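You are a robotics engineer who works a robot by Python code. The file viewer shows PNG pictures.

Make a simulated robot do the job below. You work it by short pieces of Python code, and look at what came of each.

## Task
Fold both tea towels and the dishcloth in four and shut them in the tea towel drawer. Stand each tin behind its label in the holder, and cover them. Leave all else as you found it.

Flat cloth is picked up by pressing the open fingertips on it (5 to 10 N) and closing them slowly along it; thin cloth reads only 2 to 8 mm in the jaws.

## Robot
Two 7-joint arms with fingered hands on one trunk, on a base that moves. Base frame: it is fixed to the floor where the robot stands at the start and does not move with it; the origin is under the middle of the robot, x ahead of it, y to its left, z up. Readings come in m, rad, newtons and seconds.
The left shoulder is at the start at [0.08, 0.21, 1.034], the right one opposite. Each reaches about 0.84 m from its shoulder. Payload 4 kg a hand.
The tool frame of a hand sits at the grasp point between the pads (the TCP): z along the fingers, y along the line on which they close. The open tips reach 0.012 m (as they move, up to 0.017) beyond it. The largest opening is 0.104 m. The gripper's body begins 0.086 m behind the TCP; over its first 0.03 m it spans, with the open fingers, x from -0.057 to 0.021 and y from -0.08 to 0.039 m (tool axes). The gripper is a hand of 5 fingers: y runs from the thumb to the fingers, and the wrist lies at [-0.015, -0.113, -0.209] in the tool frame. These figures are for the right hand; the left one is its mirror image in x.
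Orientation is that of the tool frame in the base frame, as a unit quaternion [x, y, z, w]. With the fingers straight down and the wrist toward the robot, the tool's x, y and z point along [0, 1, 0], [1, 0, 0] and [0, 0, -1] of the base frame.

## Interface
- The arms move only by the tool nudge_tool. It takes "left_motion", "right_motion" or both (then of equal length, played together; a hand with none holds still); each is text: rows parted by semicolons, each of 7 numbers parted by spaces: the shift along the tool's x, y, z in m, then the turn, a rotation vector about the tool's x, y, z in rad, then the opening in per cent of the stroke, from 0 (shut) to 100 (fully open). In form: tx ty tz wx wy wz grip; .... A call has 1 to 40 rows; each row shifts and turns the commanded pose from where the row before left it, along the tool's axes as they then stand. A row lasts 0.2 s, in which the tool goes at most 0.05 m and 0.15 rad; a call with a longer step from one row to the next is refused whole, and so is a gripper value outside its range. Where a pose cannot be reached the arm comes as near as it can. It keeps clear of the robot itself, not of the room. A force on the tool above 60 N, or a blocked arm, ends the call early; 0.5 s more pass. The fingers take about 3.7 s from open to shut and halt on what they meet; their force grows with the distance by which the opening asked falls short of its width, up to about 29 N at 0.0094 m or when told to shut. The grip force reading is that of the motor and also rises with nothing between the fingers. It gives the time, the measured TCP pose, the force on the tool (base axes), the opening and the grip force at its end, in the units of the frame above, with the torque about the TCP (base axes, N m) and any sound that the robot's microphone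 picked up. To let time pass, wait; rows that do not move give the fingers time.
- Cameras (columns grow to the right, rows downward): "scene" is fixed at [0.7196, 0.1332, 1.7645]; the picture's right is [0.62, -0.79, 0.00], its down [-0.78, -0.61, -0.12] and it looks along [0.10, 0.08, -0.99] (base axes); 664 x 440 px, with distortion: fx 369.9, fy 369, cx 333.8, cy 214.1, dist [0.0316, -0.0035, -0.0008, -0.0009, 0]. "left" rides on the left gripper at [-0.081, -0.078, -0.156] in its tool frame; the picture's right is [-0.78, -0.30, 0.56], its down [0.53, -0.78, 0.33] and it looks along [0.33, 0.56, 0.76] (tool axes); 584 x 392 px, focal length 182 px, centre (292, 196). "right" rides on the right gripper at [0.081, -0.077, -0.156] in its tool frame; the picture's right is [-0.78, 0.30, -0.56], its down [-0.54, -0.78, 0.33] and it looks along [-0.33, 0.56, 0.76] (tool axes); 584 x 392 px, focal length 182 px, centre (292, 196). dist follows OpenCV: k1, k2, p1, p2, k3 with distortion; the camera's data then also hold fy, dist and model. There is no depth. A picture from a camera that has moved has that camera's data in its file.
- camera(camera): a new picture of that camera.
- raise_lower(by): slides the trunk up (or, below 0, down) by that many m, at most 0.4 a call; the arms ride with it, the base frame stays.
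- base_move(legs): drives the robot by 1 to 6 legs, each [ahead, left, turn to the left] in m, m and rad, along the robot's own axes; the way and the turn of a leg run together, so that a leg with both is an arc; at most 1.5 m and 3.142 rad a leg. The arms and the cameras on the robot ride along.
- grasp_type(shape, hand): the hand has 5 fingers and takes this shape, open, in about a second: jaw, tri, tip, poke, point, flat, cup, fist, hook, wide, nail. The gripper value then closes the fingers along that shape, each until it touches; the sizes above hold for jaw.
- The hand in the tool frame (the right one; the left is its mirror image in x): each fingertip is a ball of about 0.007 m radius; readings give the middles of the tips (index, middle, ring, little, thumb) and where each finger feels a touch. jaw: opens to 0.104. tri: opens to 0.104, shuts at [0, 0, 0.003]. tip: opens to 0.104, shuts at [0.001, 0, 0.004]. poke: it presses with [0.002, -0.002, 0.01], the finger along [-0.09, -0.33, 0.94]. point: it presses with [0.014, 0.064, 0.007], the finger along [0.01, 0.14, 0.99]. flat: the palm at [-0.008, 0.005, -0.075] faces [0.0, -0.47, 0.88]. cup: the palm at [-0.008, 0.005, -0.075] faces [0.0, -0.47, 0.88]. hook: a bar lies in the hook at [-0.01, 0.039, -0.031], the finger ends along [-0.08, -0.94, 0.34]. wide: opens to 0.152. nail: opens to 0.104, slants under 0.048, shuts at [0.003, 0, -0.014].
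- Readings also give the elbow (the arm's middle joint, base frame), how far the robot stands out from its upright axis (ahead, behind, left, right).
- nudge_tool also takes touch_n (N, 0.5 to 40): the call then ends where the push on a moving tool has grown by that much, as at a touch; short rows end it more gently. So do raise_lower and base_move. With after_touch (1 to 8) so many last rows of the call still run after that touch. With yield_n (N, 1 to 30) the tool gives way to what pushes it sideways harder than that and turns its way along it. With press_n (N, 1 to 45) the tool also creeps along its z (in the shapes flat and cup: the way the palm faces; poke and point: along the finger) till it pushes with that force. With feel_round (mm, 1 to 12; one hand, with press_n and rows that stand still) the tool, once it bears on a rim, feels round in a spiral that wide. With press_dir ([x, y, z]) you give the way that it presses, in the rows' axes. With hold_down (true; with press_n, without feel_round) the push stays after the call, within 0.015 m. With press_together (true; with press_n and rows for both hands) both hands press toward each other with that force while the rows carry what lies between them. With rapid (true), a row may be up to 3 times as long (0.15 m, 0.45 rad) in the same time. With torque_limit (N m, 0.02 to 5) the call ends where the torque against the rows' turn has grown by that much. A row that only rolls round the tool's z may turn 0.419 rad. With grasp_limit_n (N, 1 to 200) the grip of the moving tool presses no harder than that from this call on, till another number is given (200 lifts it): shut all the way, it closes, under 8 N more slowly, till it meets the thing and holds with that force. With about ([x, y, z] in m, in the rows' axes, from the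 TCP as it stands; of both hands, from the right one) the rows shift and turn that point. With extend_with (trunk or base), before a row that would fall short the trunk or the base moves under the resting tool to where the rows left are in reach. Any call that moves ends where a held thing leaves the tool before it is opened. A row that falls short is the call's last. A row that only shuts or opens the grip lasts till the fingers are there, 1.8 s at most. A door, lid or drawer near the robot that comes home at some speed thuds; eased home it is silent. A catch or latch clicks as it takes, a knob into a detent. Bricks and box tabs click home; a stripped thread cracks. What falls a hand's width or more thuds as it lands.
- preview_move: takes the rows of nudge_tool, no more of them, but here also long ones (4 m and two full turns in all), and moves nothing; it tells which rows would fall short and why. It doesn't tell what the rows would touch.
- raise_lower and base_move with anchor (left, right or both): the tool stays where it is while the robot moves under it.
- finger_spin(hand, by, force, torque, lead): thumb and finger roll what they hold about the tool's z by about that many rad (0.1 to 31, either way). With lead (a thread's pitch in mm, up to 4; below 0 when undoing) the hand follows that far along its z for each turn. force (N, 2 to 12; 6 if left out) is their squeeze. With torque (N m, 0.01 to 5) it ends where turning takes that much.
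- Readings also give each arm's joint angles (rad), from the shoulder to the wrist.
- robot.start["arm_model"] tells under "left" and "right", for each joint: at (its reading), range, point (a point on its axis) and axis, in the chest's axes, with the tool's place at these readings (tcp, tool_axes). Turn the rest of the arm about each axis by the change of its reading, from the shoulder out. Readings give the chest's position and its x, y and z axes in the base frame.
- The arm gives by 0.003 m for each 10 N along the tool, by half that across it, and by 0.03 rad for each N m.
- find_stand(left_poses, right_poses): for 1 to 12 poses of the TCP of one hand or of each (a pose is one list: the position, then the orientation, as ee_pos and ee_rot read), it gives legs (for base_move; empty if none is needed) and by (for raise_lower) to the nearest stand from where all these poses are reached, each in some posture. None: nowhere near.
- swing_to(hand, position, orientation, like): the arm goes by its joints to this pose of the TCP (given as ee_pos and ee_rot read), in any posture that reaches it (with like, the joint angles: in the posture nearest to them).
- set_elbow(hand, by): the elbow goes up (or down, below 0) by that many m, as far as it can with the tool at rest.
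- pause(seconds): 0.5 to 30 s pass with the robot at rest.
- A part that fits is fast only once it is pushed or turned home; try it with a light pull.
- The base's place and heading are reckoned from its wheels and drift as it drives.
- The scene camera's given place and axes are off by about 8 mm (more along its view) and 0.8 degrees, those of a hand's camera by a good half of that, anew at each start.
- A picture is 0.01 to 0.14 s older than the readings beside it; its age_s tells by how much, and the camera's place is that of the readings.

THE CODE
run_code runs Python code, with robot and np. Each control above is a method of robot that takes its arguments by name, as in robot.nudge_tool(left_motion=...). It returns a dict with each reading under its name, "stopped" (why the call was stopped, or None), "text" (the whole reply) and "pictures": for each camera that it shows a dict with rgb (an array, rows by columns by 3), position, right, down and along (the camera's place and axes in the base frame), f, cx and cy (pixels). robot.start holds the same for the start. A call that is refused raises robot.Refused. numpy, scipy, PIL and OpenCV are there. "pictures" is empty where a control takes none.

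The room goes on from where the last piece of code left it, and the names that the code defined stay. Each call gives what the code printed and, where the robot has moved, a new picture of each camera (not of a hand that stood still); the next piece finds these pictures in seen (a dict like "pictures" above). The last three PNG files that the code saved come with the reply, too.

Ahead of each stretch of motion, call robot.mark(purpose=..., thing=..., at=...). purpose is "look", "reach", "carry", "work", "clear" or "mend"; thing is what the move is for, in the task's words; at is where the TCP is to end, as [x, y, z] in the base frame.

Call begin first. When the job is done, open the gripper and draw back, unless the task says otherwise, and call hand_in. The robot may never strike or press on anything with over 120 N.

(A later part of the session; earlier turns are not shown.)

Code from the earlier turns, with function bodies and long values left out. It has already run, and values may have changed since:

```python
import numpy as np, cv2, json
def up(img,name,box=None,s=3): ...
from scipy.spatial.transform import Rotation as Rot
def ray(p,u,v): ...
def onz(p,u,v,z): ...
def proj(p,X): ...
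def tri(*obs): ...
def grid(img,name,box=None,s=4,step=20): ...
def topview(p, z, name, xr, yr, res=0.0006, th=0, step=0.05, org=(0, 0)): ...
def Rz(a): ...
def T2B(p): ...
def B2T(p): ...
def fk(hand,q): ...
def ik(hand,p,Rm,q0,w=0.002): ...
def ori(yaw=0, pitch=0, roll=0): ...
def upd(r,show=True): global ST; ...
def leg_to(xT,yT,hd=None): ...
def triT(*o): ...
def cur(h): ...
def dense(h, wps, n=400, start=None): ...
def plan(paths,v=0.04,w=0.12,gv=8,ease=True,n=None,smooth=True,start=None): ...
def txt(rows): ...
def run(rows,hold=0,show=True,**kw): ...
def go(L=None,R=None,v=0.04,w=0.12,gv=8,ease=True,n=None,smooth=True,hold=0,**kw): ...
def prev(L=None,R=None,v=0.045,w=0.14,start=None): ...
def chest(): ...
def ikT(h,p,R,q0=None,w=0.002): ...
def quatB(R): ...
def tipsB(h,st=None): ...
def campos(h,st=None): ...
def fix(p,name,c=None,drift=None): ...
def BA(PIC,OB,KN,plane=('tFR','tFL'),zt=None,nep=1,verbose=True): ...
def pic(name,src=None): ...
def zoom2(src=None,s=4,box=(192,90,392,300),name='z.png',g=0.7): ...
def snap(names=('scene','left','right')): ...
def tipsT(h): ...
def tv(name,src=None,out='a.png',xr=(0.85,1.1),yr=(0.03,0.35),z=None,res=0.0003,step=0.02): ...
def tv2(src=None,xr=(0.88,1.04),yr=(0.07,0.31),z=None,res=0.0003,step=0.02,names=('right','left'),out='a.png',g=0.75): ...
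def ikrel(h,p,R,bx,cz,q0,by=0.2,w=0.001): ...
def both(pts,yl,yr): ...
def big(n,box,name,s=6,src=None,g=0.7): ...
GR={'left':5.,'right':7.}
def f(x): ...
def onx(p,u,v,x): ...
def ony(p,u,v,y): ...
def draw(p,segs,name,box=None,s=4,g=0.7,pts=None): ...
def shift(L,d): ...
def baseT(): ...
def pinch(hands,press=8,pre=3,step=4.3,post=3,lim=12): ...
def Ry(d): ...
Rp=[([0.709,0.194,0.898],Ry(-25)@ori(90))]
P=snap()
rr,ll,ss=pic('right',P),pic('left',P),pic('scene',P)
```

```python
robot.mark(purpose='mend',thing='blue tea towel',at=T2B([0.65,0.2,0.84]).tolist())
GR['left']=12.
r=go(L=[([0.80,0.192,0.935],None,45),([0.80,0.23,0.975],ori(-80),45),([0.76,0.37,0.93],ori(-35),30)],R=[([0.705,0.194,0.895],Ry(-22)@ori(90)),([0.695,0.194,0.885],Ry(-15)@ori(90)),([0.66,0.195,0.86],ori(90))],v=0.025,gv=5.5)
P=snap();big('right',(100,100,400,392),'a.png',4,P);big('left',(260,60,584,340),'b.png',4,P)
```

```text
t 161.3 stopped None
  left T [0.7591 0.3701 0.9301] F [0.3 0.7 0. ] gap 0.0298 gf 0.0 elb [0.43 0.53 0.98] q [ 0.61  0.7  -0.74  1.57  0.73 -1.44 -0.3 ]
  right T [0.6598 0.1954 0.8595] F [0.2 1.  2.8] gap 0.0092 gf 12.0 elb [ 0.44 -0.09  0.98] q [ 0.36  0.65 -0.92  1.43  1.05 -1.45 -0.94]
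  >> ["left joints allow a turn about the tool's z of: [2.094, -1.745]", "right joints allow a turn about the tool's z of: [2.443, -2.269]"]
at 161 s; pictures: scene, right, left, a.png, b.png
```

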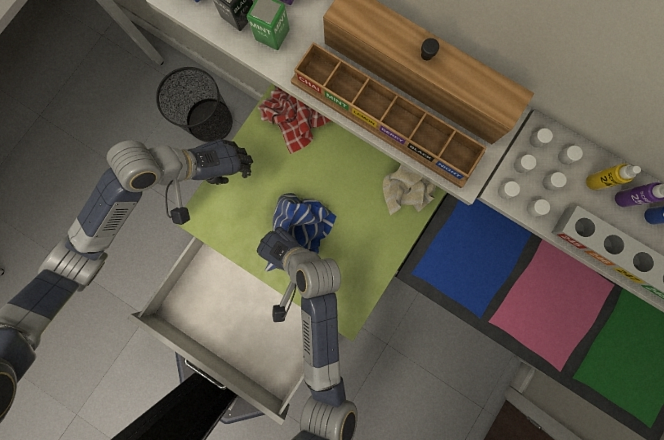

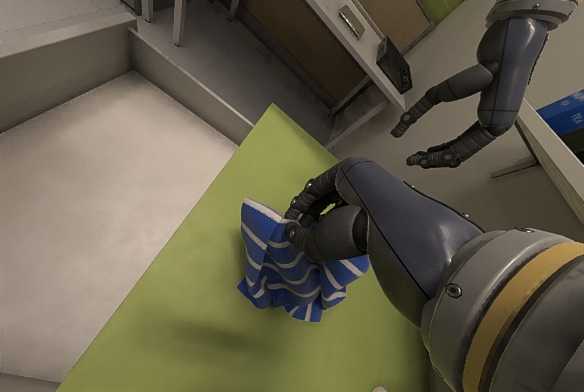

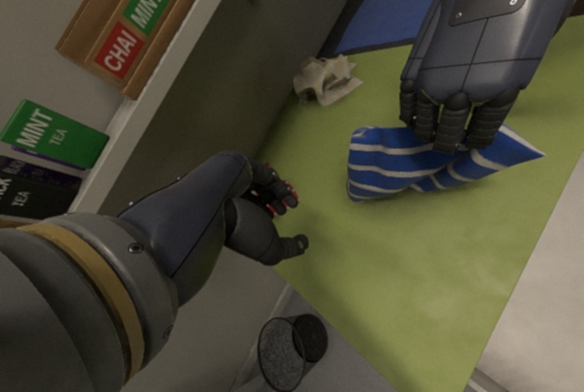

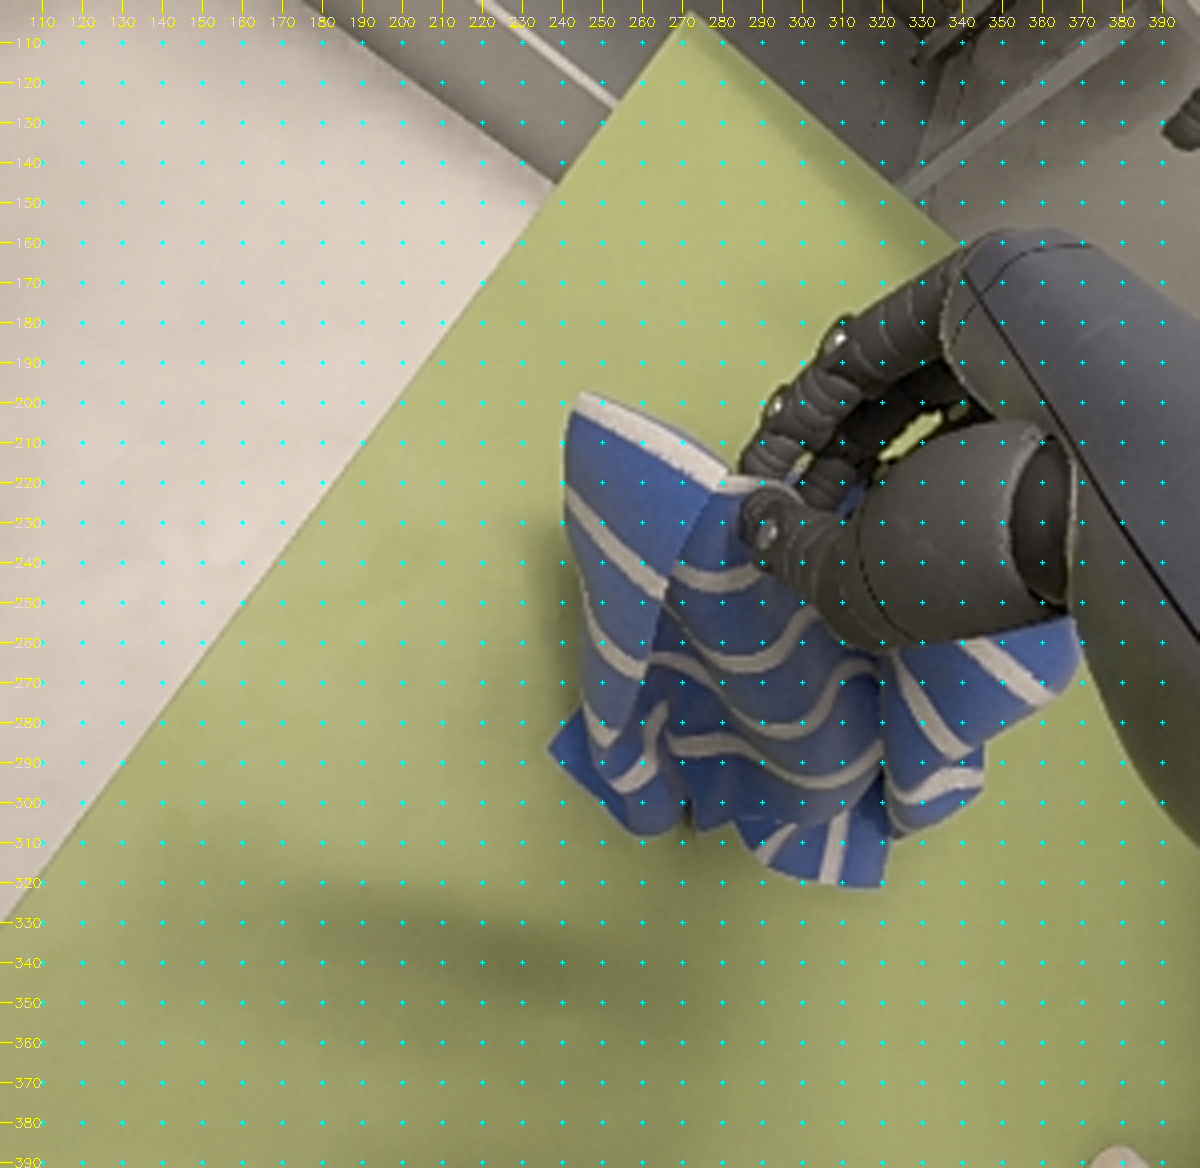

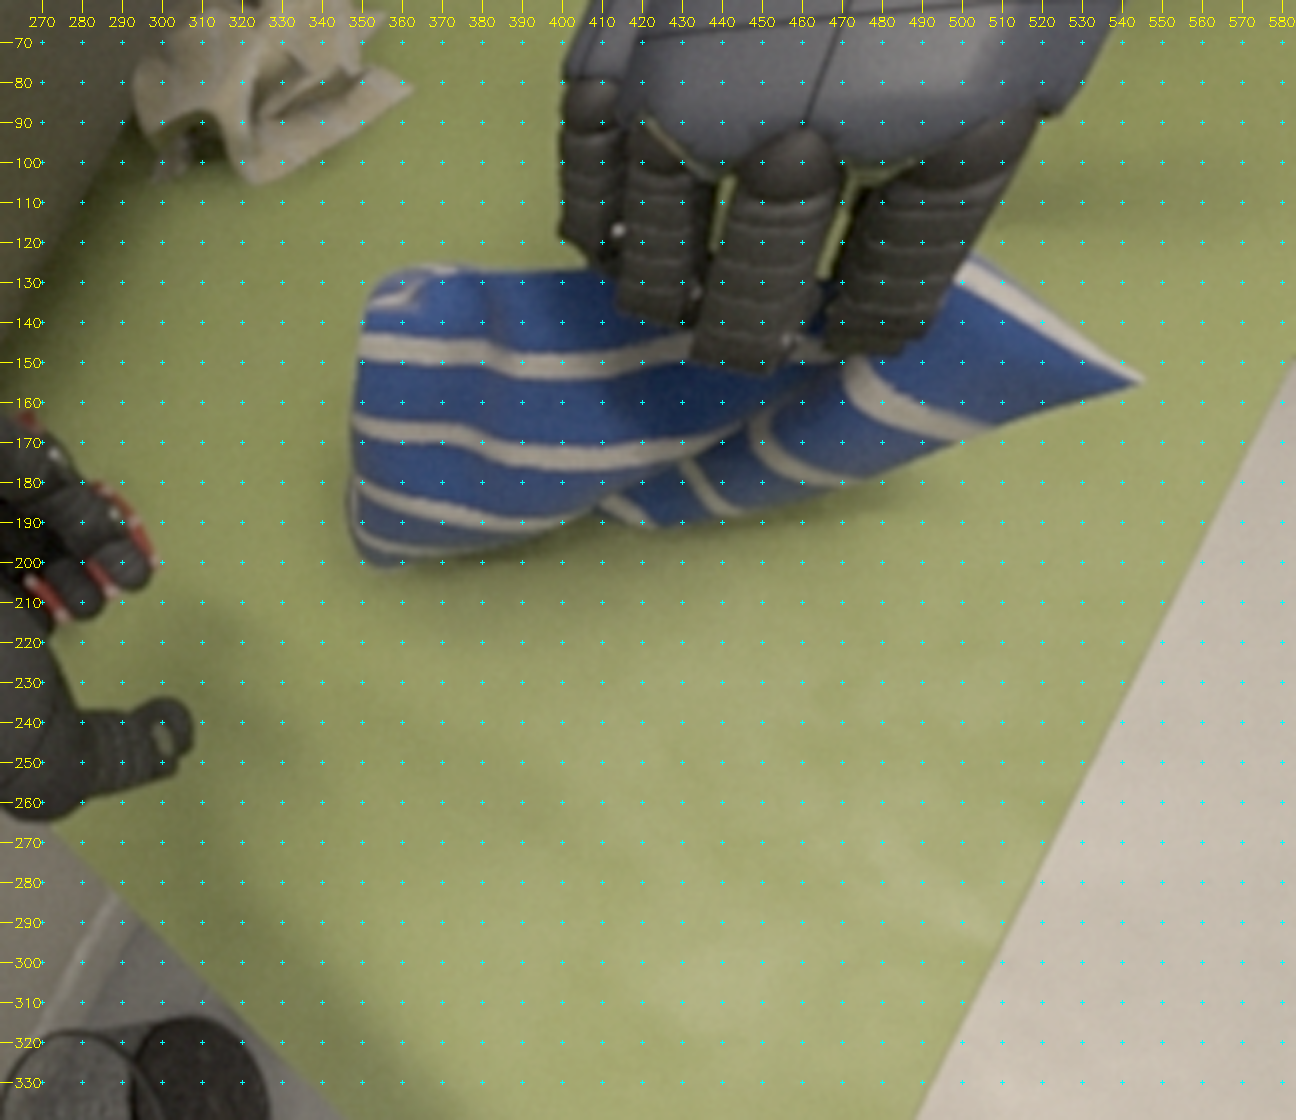

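```python
robot.mark(purpose='mend',thing='blue tea towel',at=T2B([0.62,0.30,0.86]).tolist())
Lp=[([0.64,0.38,0.90],ori(-40,15),30),([0.60,0.33,0.88],ori(-50,25),30)];Rp=[([0.67,0.19,0.94],ori(88)),([0.68,0.185,1.0],ori(85))]
pv=prev(Lp,Rp)
if 'every row' in pv['text']:
    r=go(L=Lp,R=Rp,v=0.025,hold=2)
    P=snap();big('right',(100,130,400,392),'a.png',4,P);big('left',(200,0,584,300),'b.png',4,P)
```

```text
every row is in reach
left fingertips at the last pose, as now bent (base frame): [[0.58, 0.362, 0.886], [0.592, 0.374, 0.886], [0.602, 0.386, 0.889], [0.612, 0.399, 0.902], [0.554, 0.396, 0.868]]
right fingertips at the last pose, as now bent (base frame): [[0.655, 0.255, 0.997], [0.672, 0.253, 0.998], [0.689, 0.251, 1.0], [0.704, 0.254, 1.012], [0.66, 0.242, 1.0]]
t 164.0 stopped None
  left T [0.5997 0.3298 0.8806] F [-0.4  1.2 -0.3] gap 0.0298 gf 0.1 elb [0.24 0.34 0.94] q [ 1.12 -0.22 -0.65  1.99  0.91 -1.52 -1.28]
  right T [0.6798 0.1843 1.0001] F [-2.4  2.1 -0.3] gap 0.0092 gf 11.8 elb [ 0.5  -0.09  1.03] q [ 0.31  0.94 -0.78  1.53  1.19 -1.66 -0.65]
  >> ["left joints allow a turn about the tool's z of: [4.712, -0.524]", "right joints allow a turn about the tool's z of: [1.745, -2.269]"]
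at 165 s; pictures: scene, right, left, a.png, b.png
```

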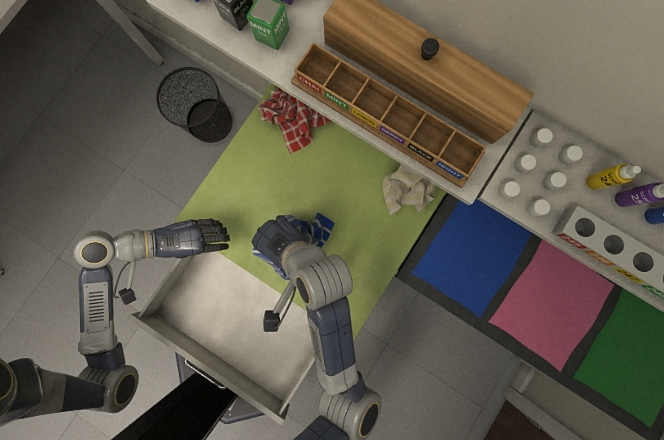

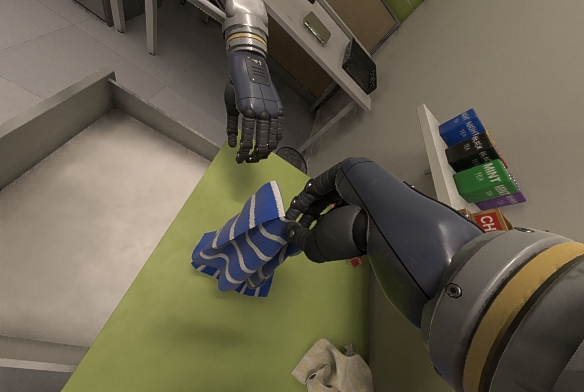

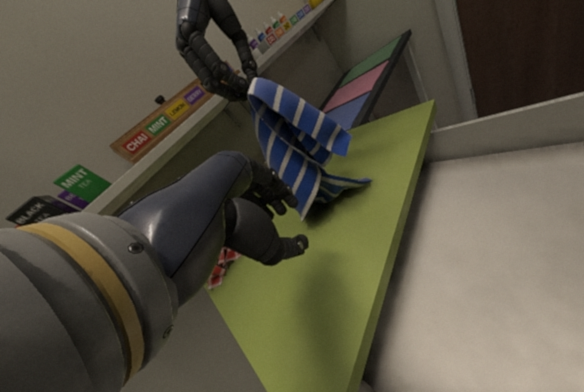

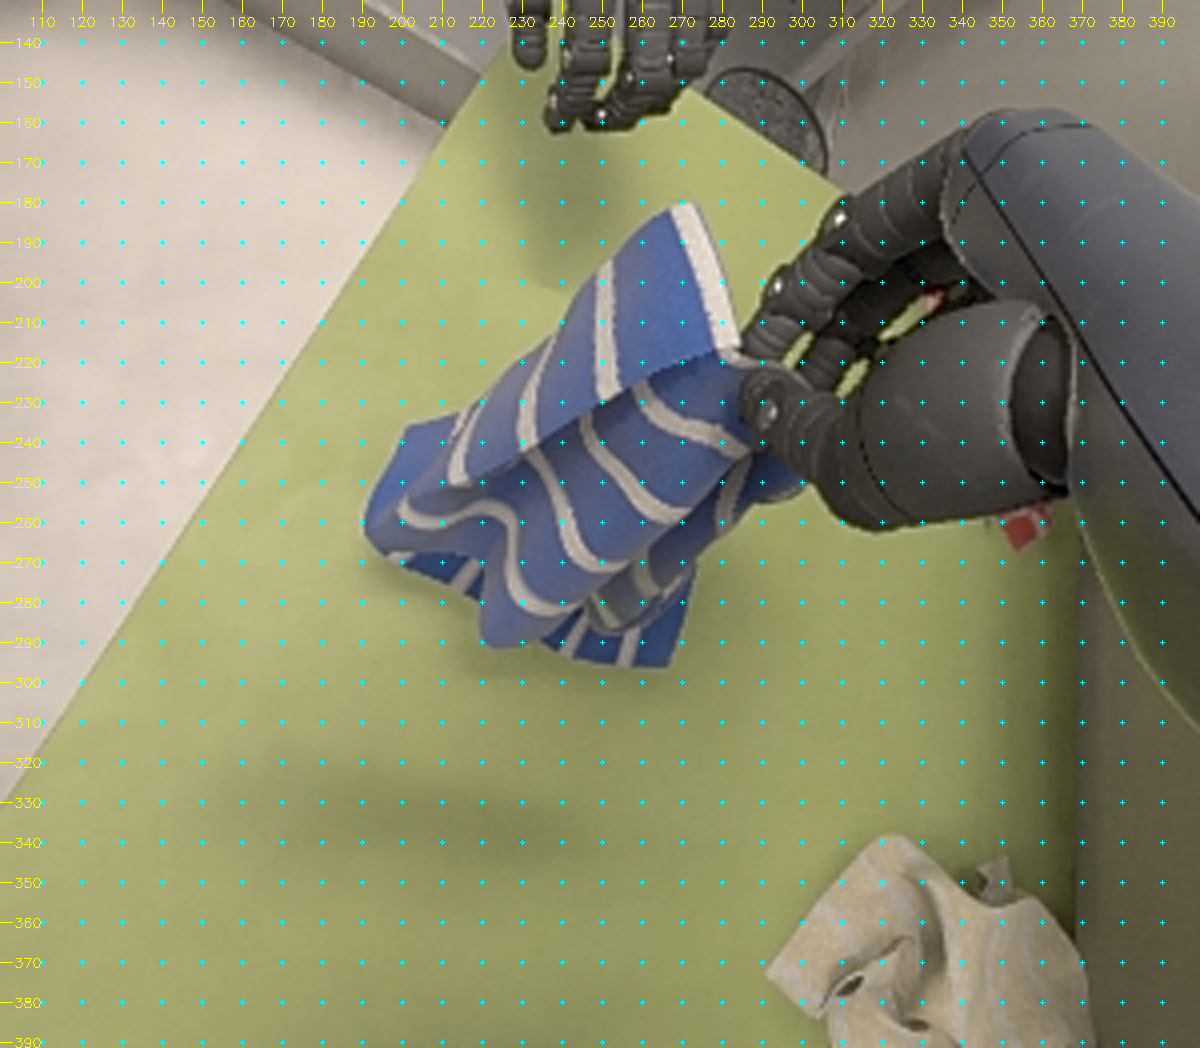

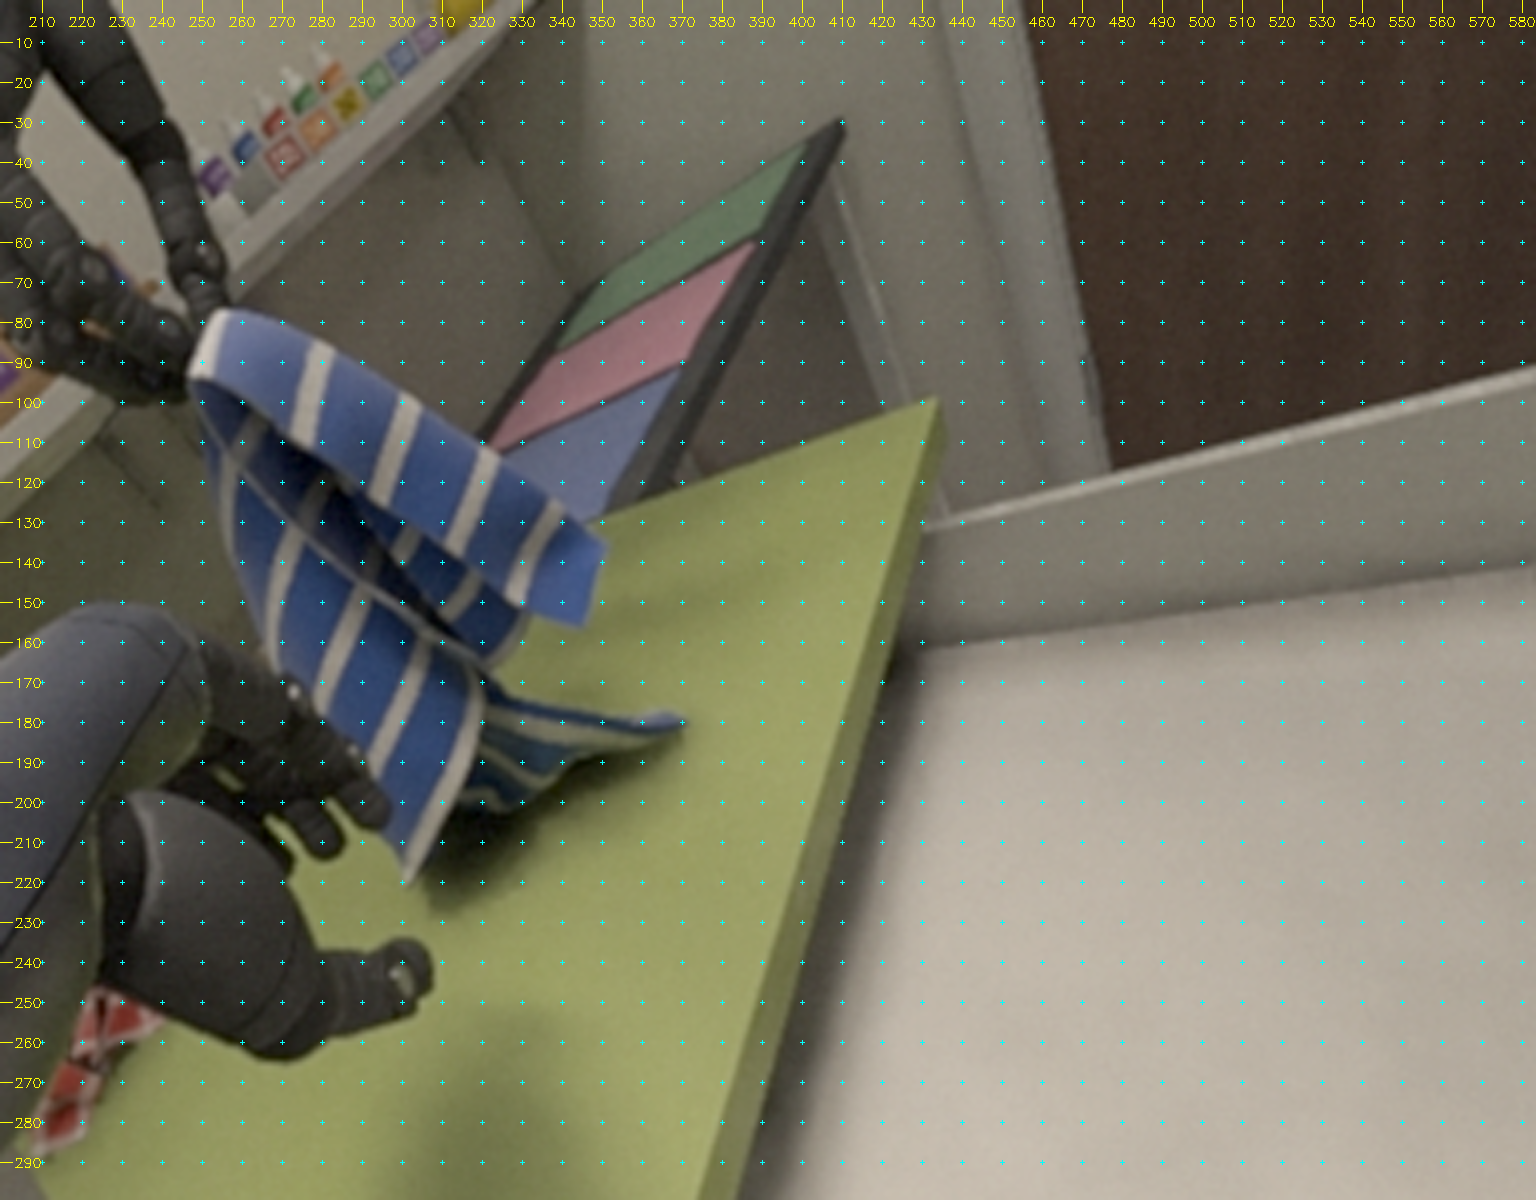

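```python
rr,ll,ss=pic('right',P),pic('left',P),pic('scene',P);PA=P
E0,e=triT((rr,270,180),(ll,248,93));print('ridge end',E0,e)
print('right corner',triT((rr,201,235.5),(ll,346,157)))
def onsphere(p,u,v,c,rad):
    o,d=ray(p,u,v);o=B2T(o);d=B2T(d);t=d@(c-o);h=np.linalg.norm(o+t*d-c)
    return [o+d*(t+s*np.sqrt(max(rad**2-h*h,0))) for s in(-1,1)],h
for rad in(0.155,0.165): print(rad,onsphere(ll,301,221,E0,rad))
big('scene',(235,190,350,290),'a.png',10,P,g=0.55)
big('left',(235,70,375,235),'b.png',8,P,g=0.6)
```

```text
ridge end [0.6415 0.2296 0.9933] [0.0016, 0.0016]
right corner (array([0.6163, 0.1814, 0.8365]), [0.0021, 0.0021])
0.155 ([array([0.5916, 0.3262, 0.8761]), array([0.5916, 0.3262, 0.8761])], np.float64(0.15986174481748827))
0.165 ([array([0.5609, 0.3391, 0.8998]), array([0.6223, 0.3133, 0.8524])], np.float64(0.15986174481748827))
at 165 s; pictures: a.png, b.png
```

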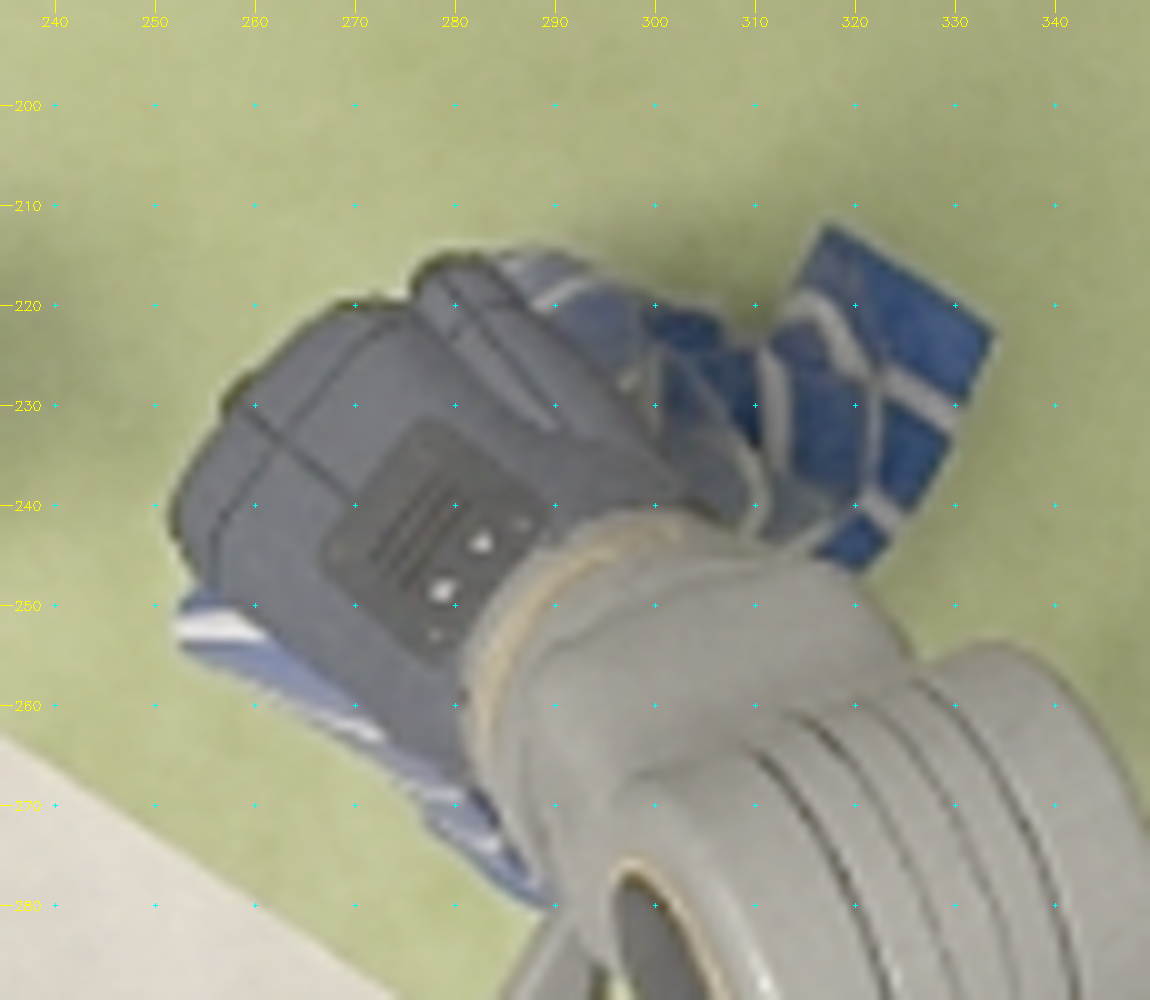

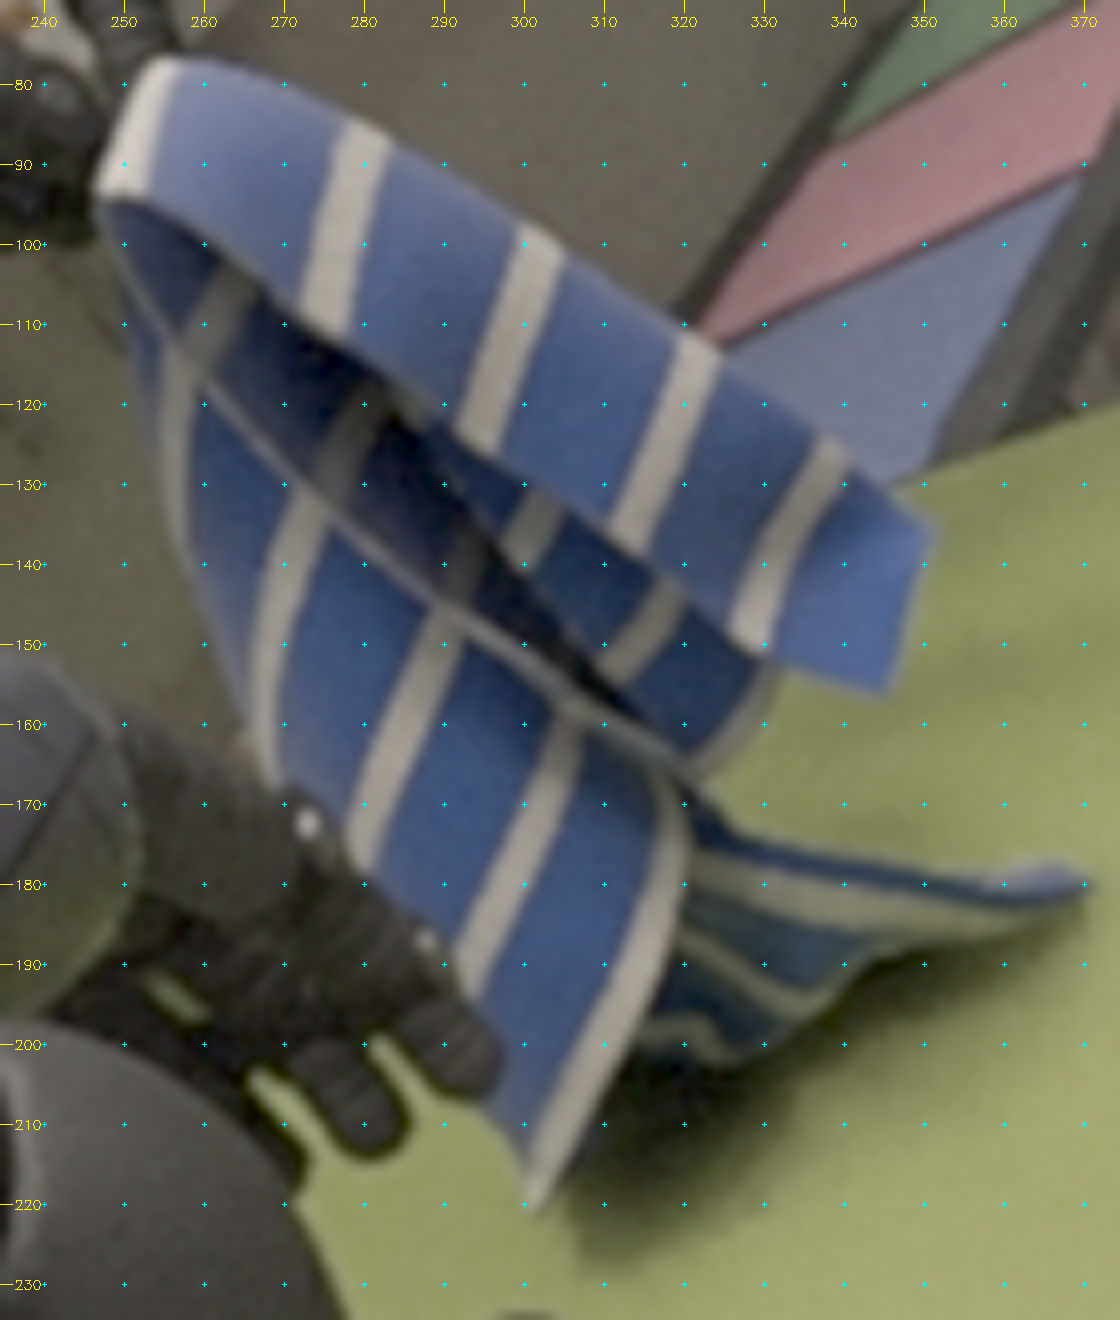

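```python
for rad in(0.160,0.167): print(rad,onsphere(ll,320,167,E0,rad))
for (u,v),k in zip([(258.5,116),(275.5,132.5),(292,147),(306,158.5)],range(1,5)): print(k,onsphere(ll,u,v,E0,0.0332*k)[0])
Cn=onsphere(ll,320,167,E0,0.163)[0][1]
for rad in(0.035,0.045): print(rad,onsphere(ll,331,153,Cn,rad))
print('right flap fold end',triT((rr,190.5,261),(ll,351,135)))
print(B2T(ll['position']))
```

```text
0.16 ([array([0.5231, 0.3204, 0.9356]), array([0.6649, 0.1958, 0.8387])], np.float64(0.1197526793517834))
0.167 ([array([0.5162, 0.3265, 0.9403]), array([0.6718, 0.1898, 0.834 ])], np.float64(0.1197526793517834))
1 [array([0.6295, 0.2504, 0.9705]), array([0.662 , 0.226 , 0.9675])]
2 [array([0.6063, 0.2651, 0.9496]), array([0.6697, 0.2166, 0.9346])]
3 [array([0.5795, 0.2821, 0.9357]), array([0.6707, 0.2099, 0.9002])]
4 [array([0.5489, 0.3033, 0.9331]), array([0.6722, 0.2017, 0.8672])]
0.035 ([array([0.6381, 0.1827, 0.8517]), array([0.6602, 0.1591, 0.836 ])], np.float64(0.030027345270892465))
0.045 ([array([0.6286, 0.1929, 0.8585]), array([0.6697, 0.1489, 0.8292])], np.float64(0.030027345270892465))
right flap fold end (array([0.618 , 0.1412, 0.8477]), [0.0011, 0.0011])
[0.4478 0.3865 0.9871]
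at 165 s; pictures: none, as the robot has not moved
```

```python
def Rx(d): return Rot.from_rotvec([np.radians(d),0,0]).as_matrix()
RLs=Rx(-80)@ori(0);print(RLs)
Lp=[([0.605,0.29,0.865],Rx(-45)@ori(-20,8),32),([0.615,0.235,0.868],RLs,32)]
pv=prev(Lp+[([0.617,0.166,0.857],RLs)],None)
if 'every row' in pv['text']:
    r=go(L=Lp,v=0.025,hold=1)
    P=snap();big('right',(130,130,380,330),'a.png',5,P);big('left',(200,60,420,300),'b.png',6,P)
```

```text
[[ 0.      1.      0.    ]
 [ 0.1736  0.     -0.9848]
 [-0.9848  0.     -0.1736]]
every row is in reach
left fingertips at the last pose, as now bent (base frame): [[0.623, 0.217, 0.862], [0.623, 0.22, 0.845], [0.622, 0.226, 0.83], [0.624, 0.242, 0.817], [0.577, 0.215, 0.856]]
t 169.1 stopped None
  left T [0.6152 0.2349 0.868 ] F [-0.   0.8 -0.9] gap 0.0313 gf 0.0 elb [0.24 0.3  0.95] q [ 1.34 -0.36 -0.8   1.56  1.21 -1.39 -0.35]
  right T [0.6796 0.1841 1.0006] F [-1.6  2.2 -0.2] gap 0.0092 gf 12.5 elb [ 0.5  -0.09  1.03] q [ 0.31  0.94 -0.78  1.53  1.19 -1.66 -0.65]
  >> ["left joints allow a turn about the tool's z of: [2.443, -1.047]"]
at 169 s; pictures: scene, left, a.png, b.png
```

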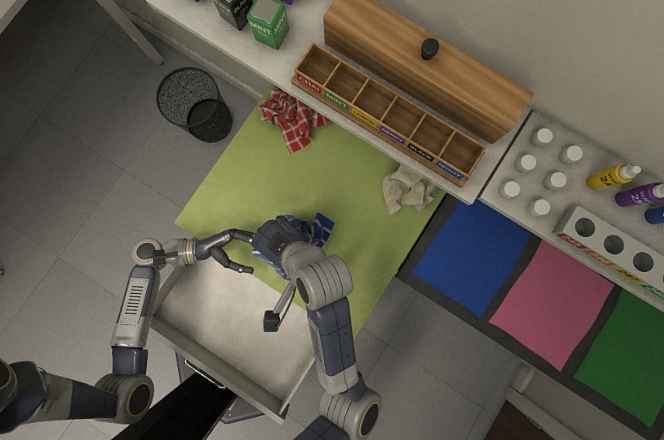

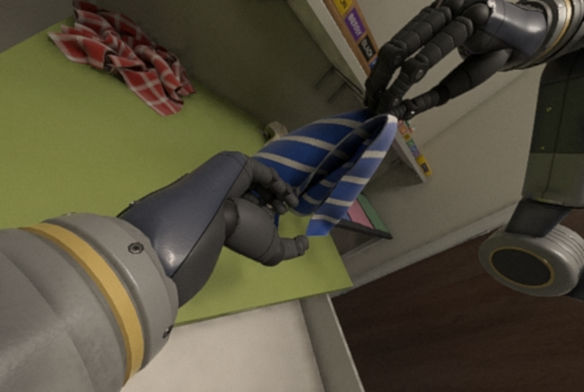

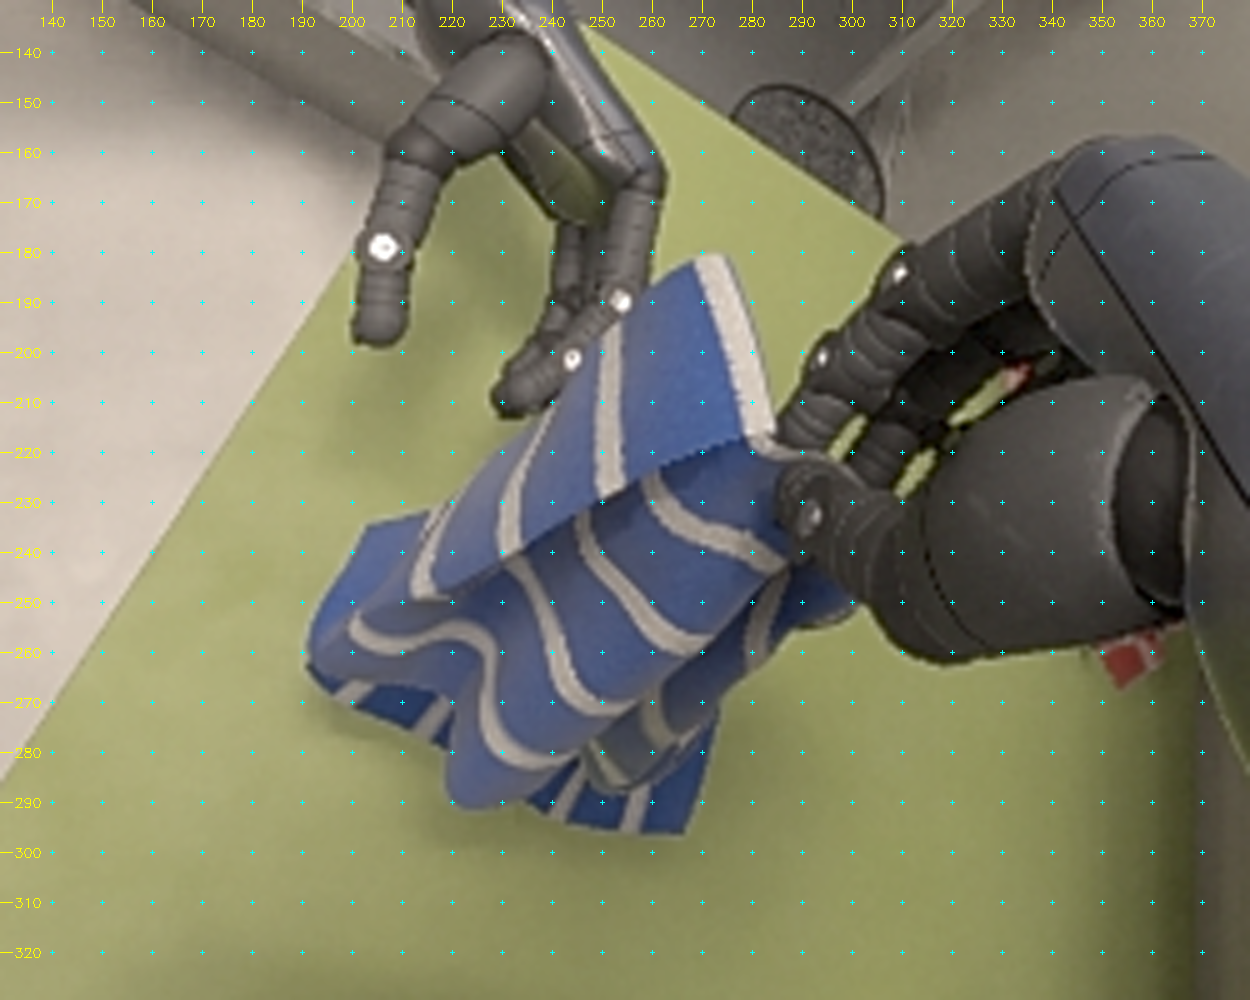

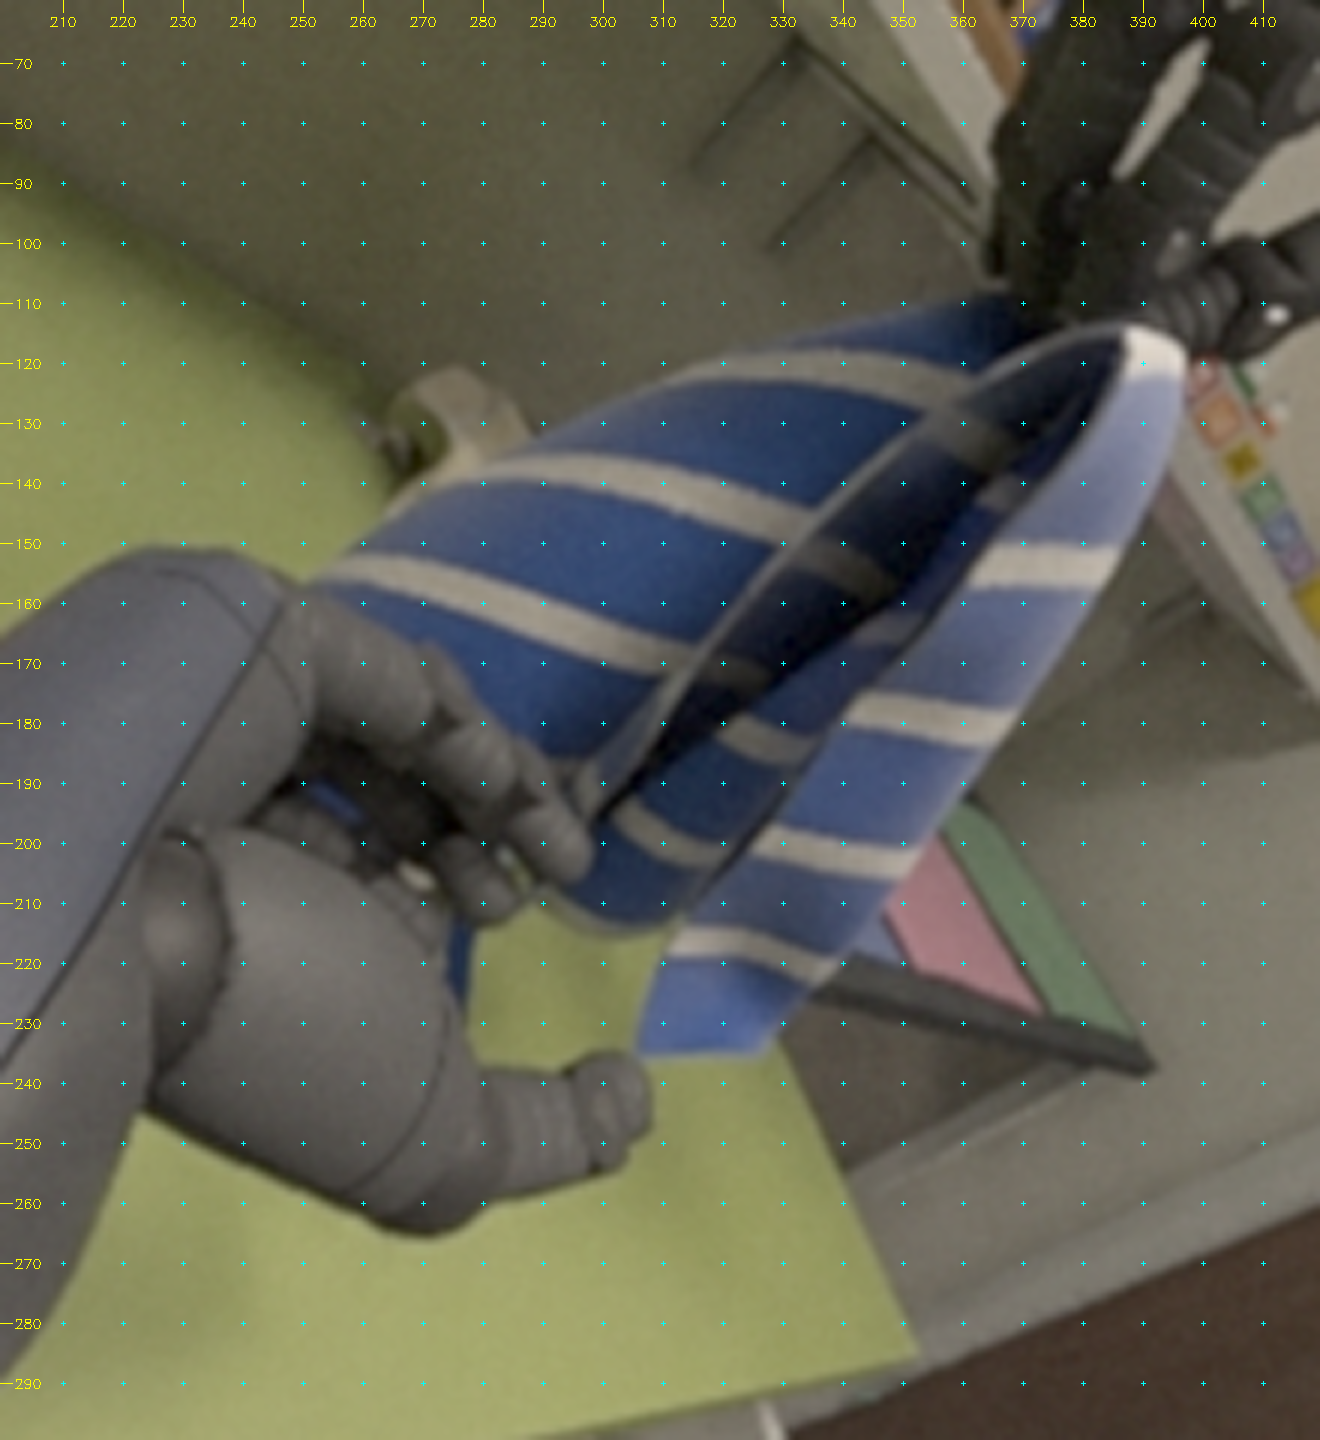

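```python
r2_,l2_=pic('right',P),pic('left',P)
Cc,e=triT((r2_,203,234.5),(l2_,305.3,235.5),(ll,346,157));print(Cc,e)
H1,e=triT((l2_,311.5,217),(ll,328.5,151));print('hem at stripe1',H1,e)
print('stripe1 at fold',triT((l2_,337,222),(ll,339,125.5)),'edge fold',triT((l2_,327,235),(ll,351,135)))
```

```text
[0.6171 0.1823 0.8398] [0.001, 0.0026, 0.0025]
hem at stripe1 [0.6278 0.1949 0.8673] [0.0024, 0.0024]
stripe1 at fold (array([0.6216, 0.1507, 0.877 ]), [0.0014, 0.0014]) edge fold (array([0.6154, 0.1464, 0.8521]), [0.0015, 0.0015])
at 169 s; pictures: none, as the robot has not moved
```

```python
RLs=Rx(-92)@ori(0)
r=go(L=[([0.621,0.205,0.862],RLs,30),([0.622,0.175,0.861],RLs,26)],v=0.014)
P=snap();big('right',(170,170,300,290),'a.png',8,P)
r=go(L=[(None,None,0)],gv=5.2,ease=False,hold=3,grasp_limit_n=12)
print(r['left_fingertips'],[l for l in r['text'].split('\n') if 'touch' in l])
P=snap();big('right',(170,170,300,290),'b.png',8,P);big('left',(240,130,400,280),'c.png',7,P)
```

```text
t 171.5 stopped None
  left T [0.6223 0.1759 0.8614] F [-0.4  0.7 -0.9] gap 0.0268 gf 0.2 elb [0.25 0.28 0.95] q [ 1.4  -0.42 -0.93  1.35  1.36 -1.31 -0.45]
  right T [0.6796 0.184  1.0006] F [-1.7  2.1 -0.4] gap 0.0092 gf 11.9 elb [ 0.5  -0.09  1.03] q [ 0.31  0.94 -0.78  1.53  1.19 -1.66 -0.65]
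  >> ["left joints allow a turn about the tool's z of: [0.524, -1.222]"]
t 175.1 stopped None
  left T [0.6219 0.1759 0.8608] F [ 0.1  0.6 -0.5] gap 0.0058 gf 11.7 elb [0.25 0.28 0.95] q [ 1.4  -0.42 -0.93  1.35  1.36 -1.31 -0.45]
  right T [0.6796 0.184  1.0006] F [-1.7  2.3 -0.5] gap 0.0092 gf 11.5 elb [ 0.5  -0.09  1.03] q [ 0.31  0.94 -0.78  1.53  1.19 -1.66 -0.65]
  >> ["left joints allow a turn about the tool's z of: [0.524, -1.222]"]
[[-0.0062, 0.0094, 0.003], [0.0116, 0.0074, 0.0024], [0.028, 0.0055, 0.0005], [0.0429, 0.0067, -0.0126], [0.0002, -0.0039, 0.0017]] []
at 175 s; pictures: scene, left, a.png, b.png, c.png
```

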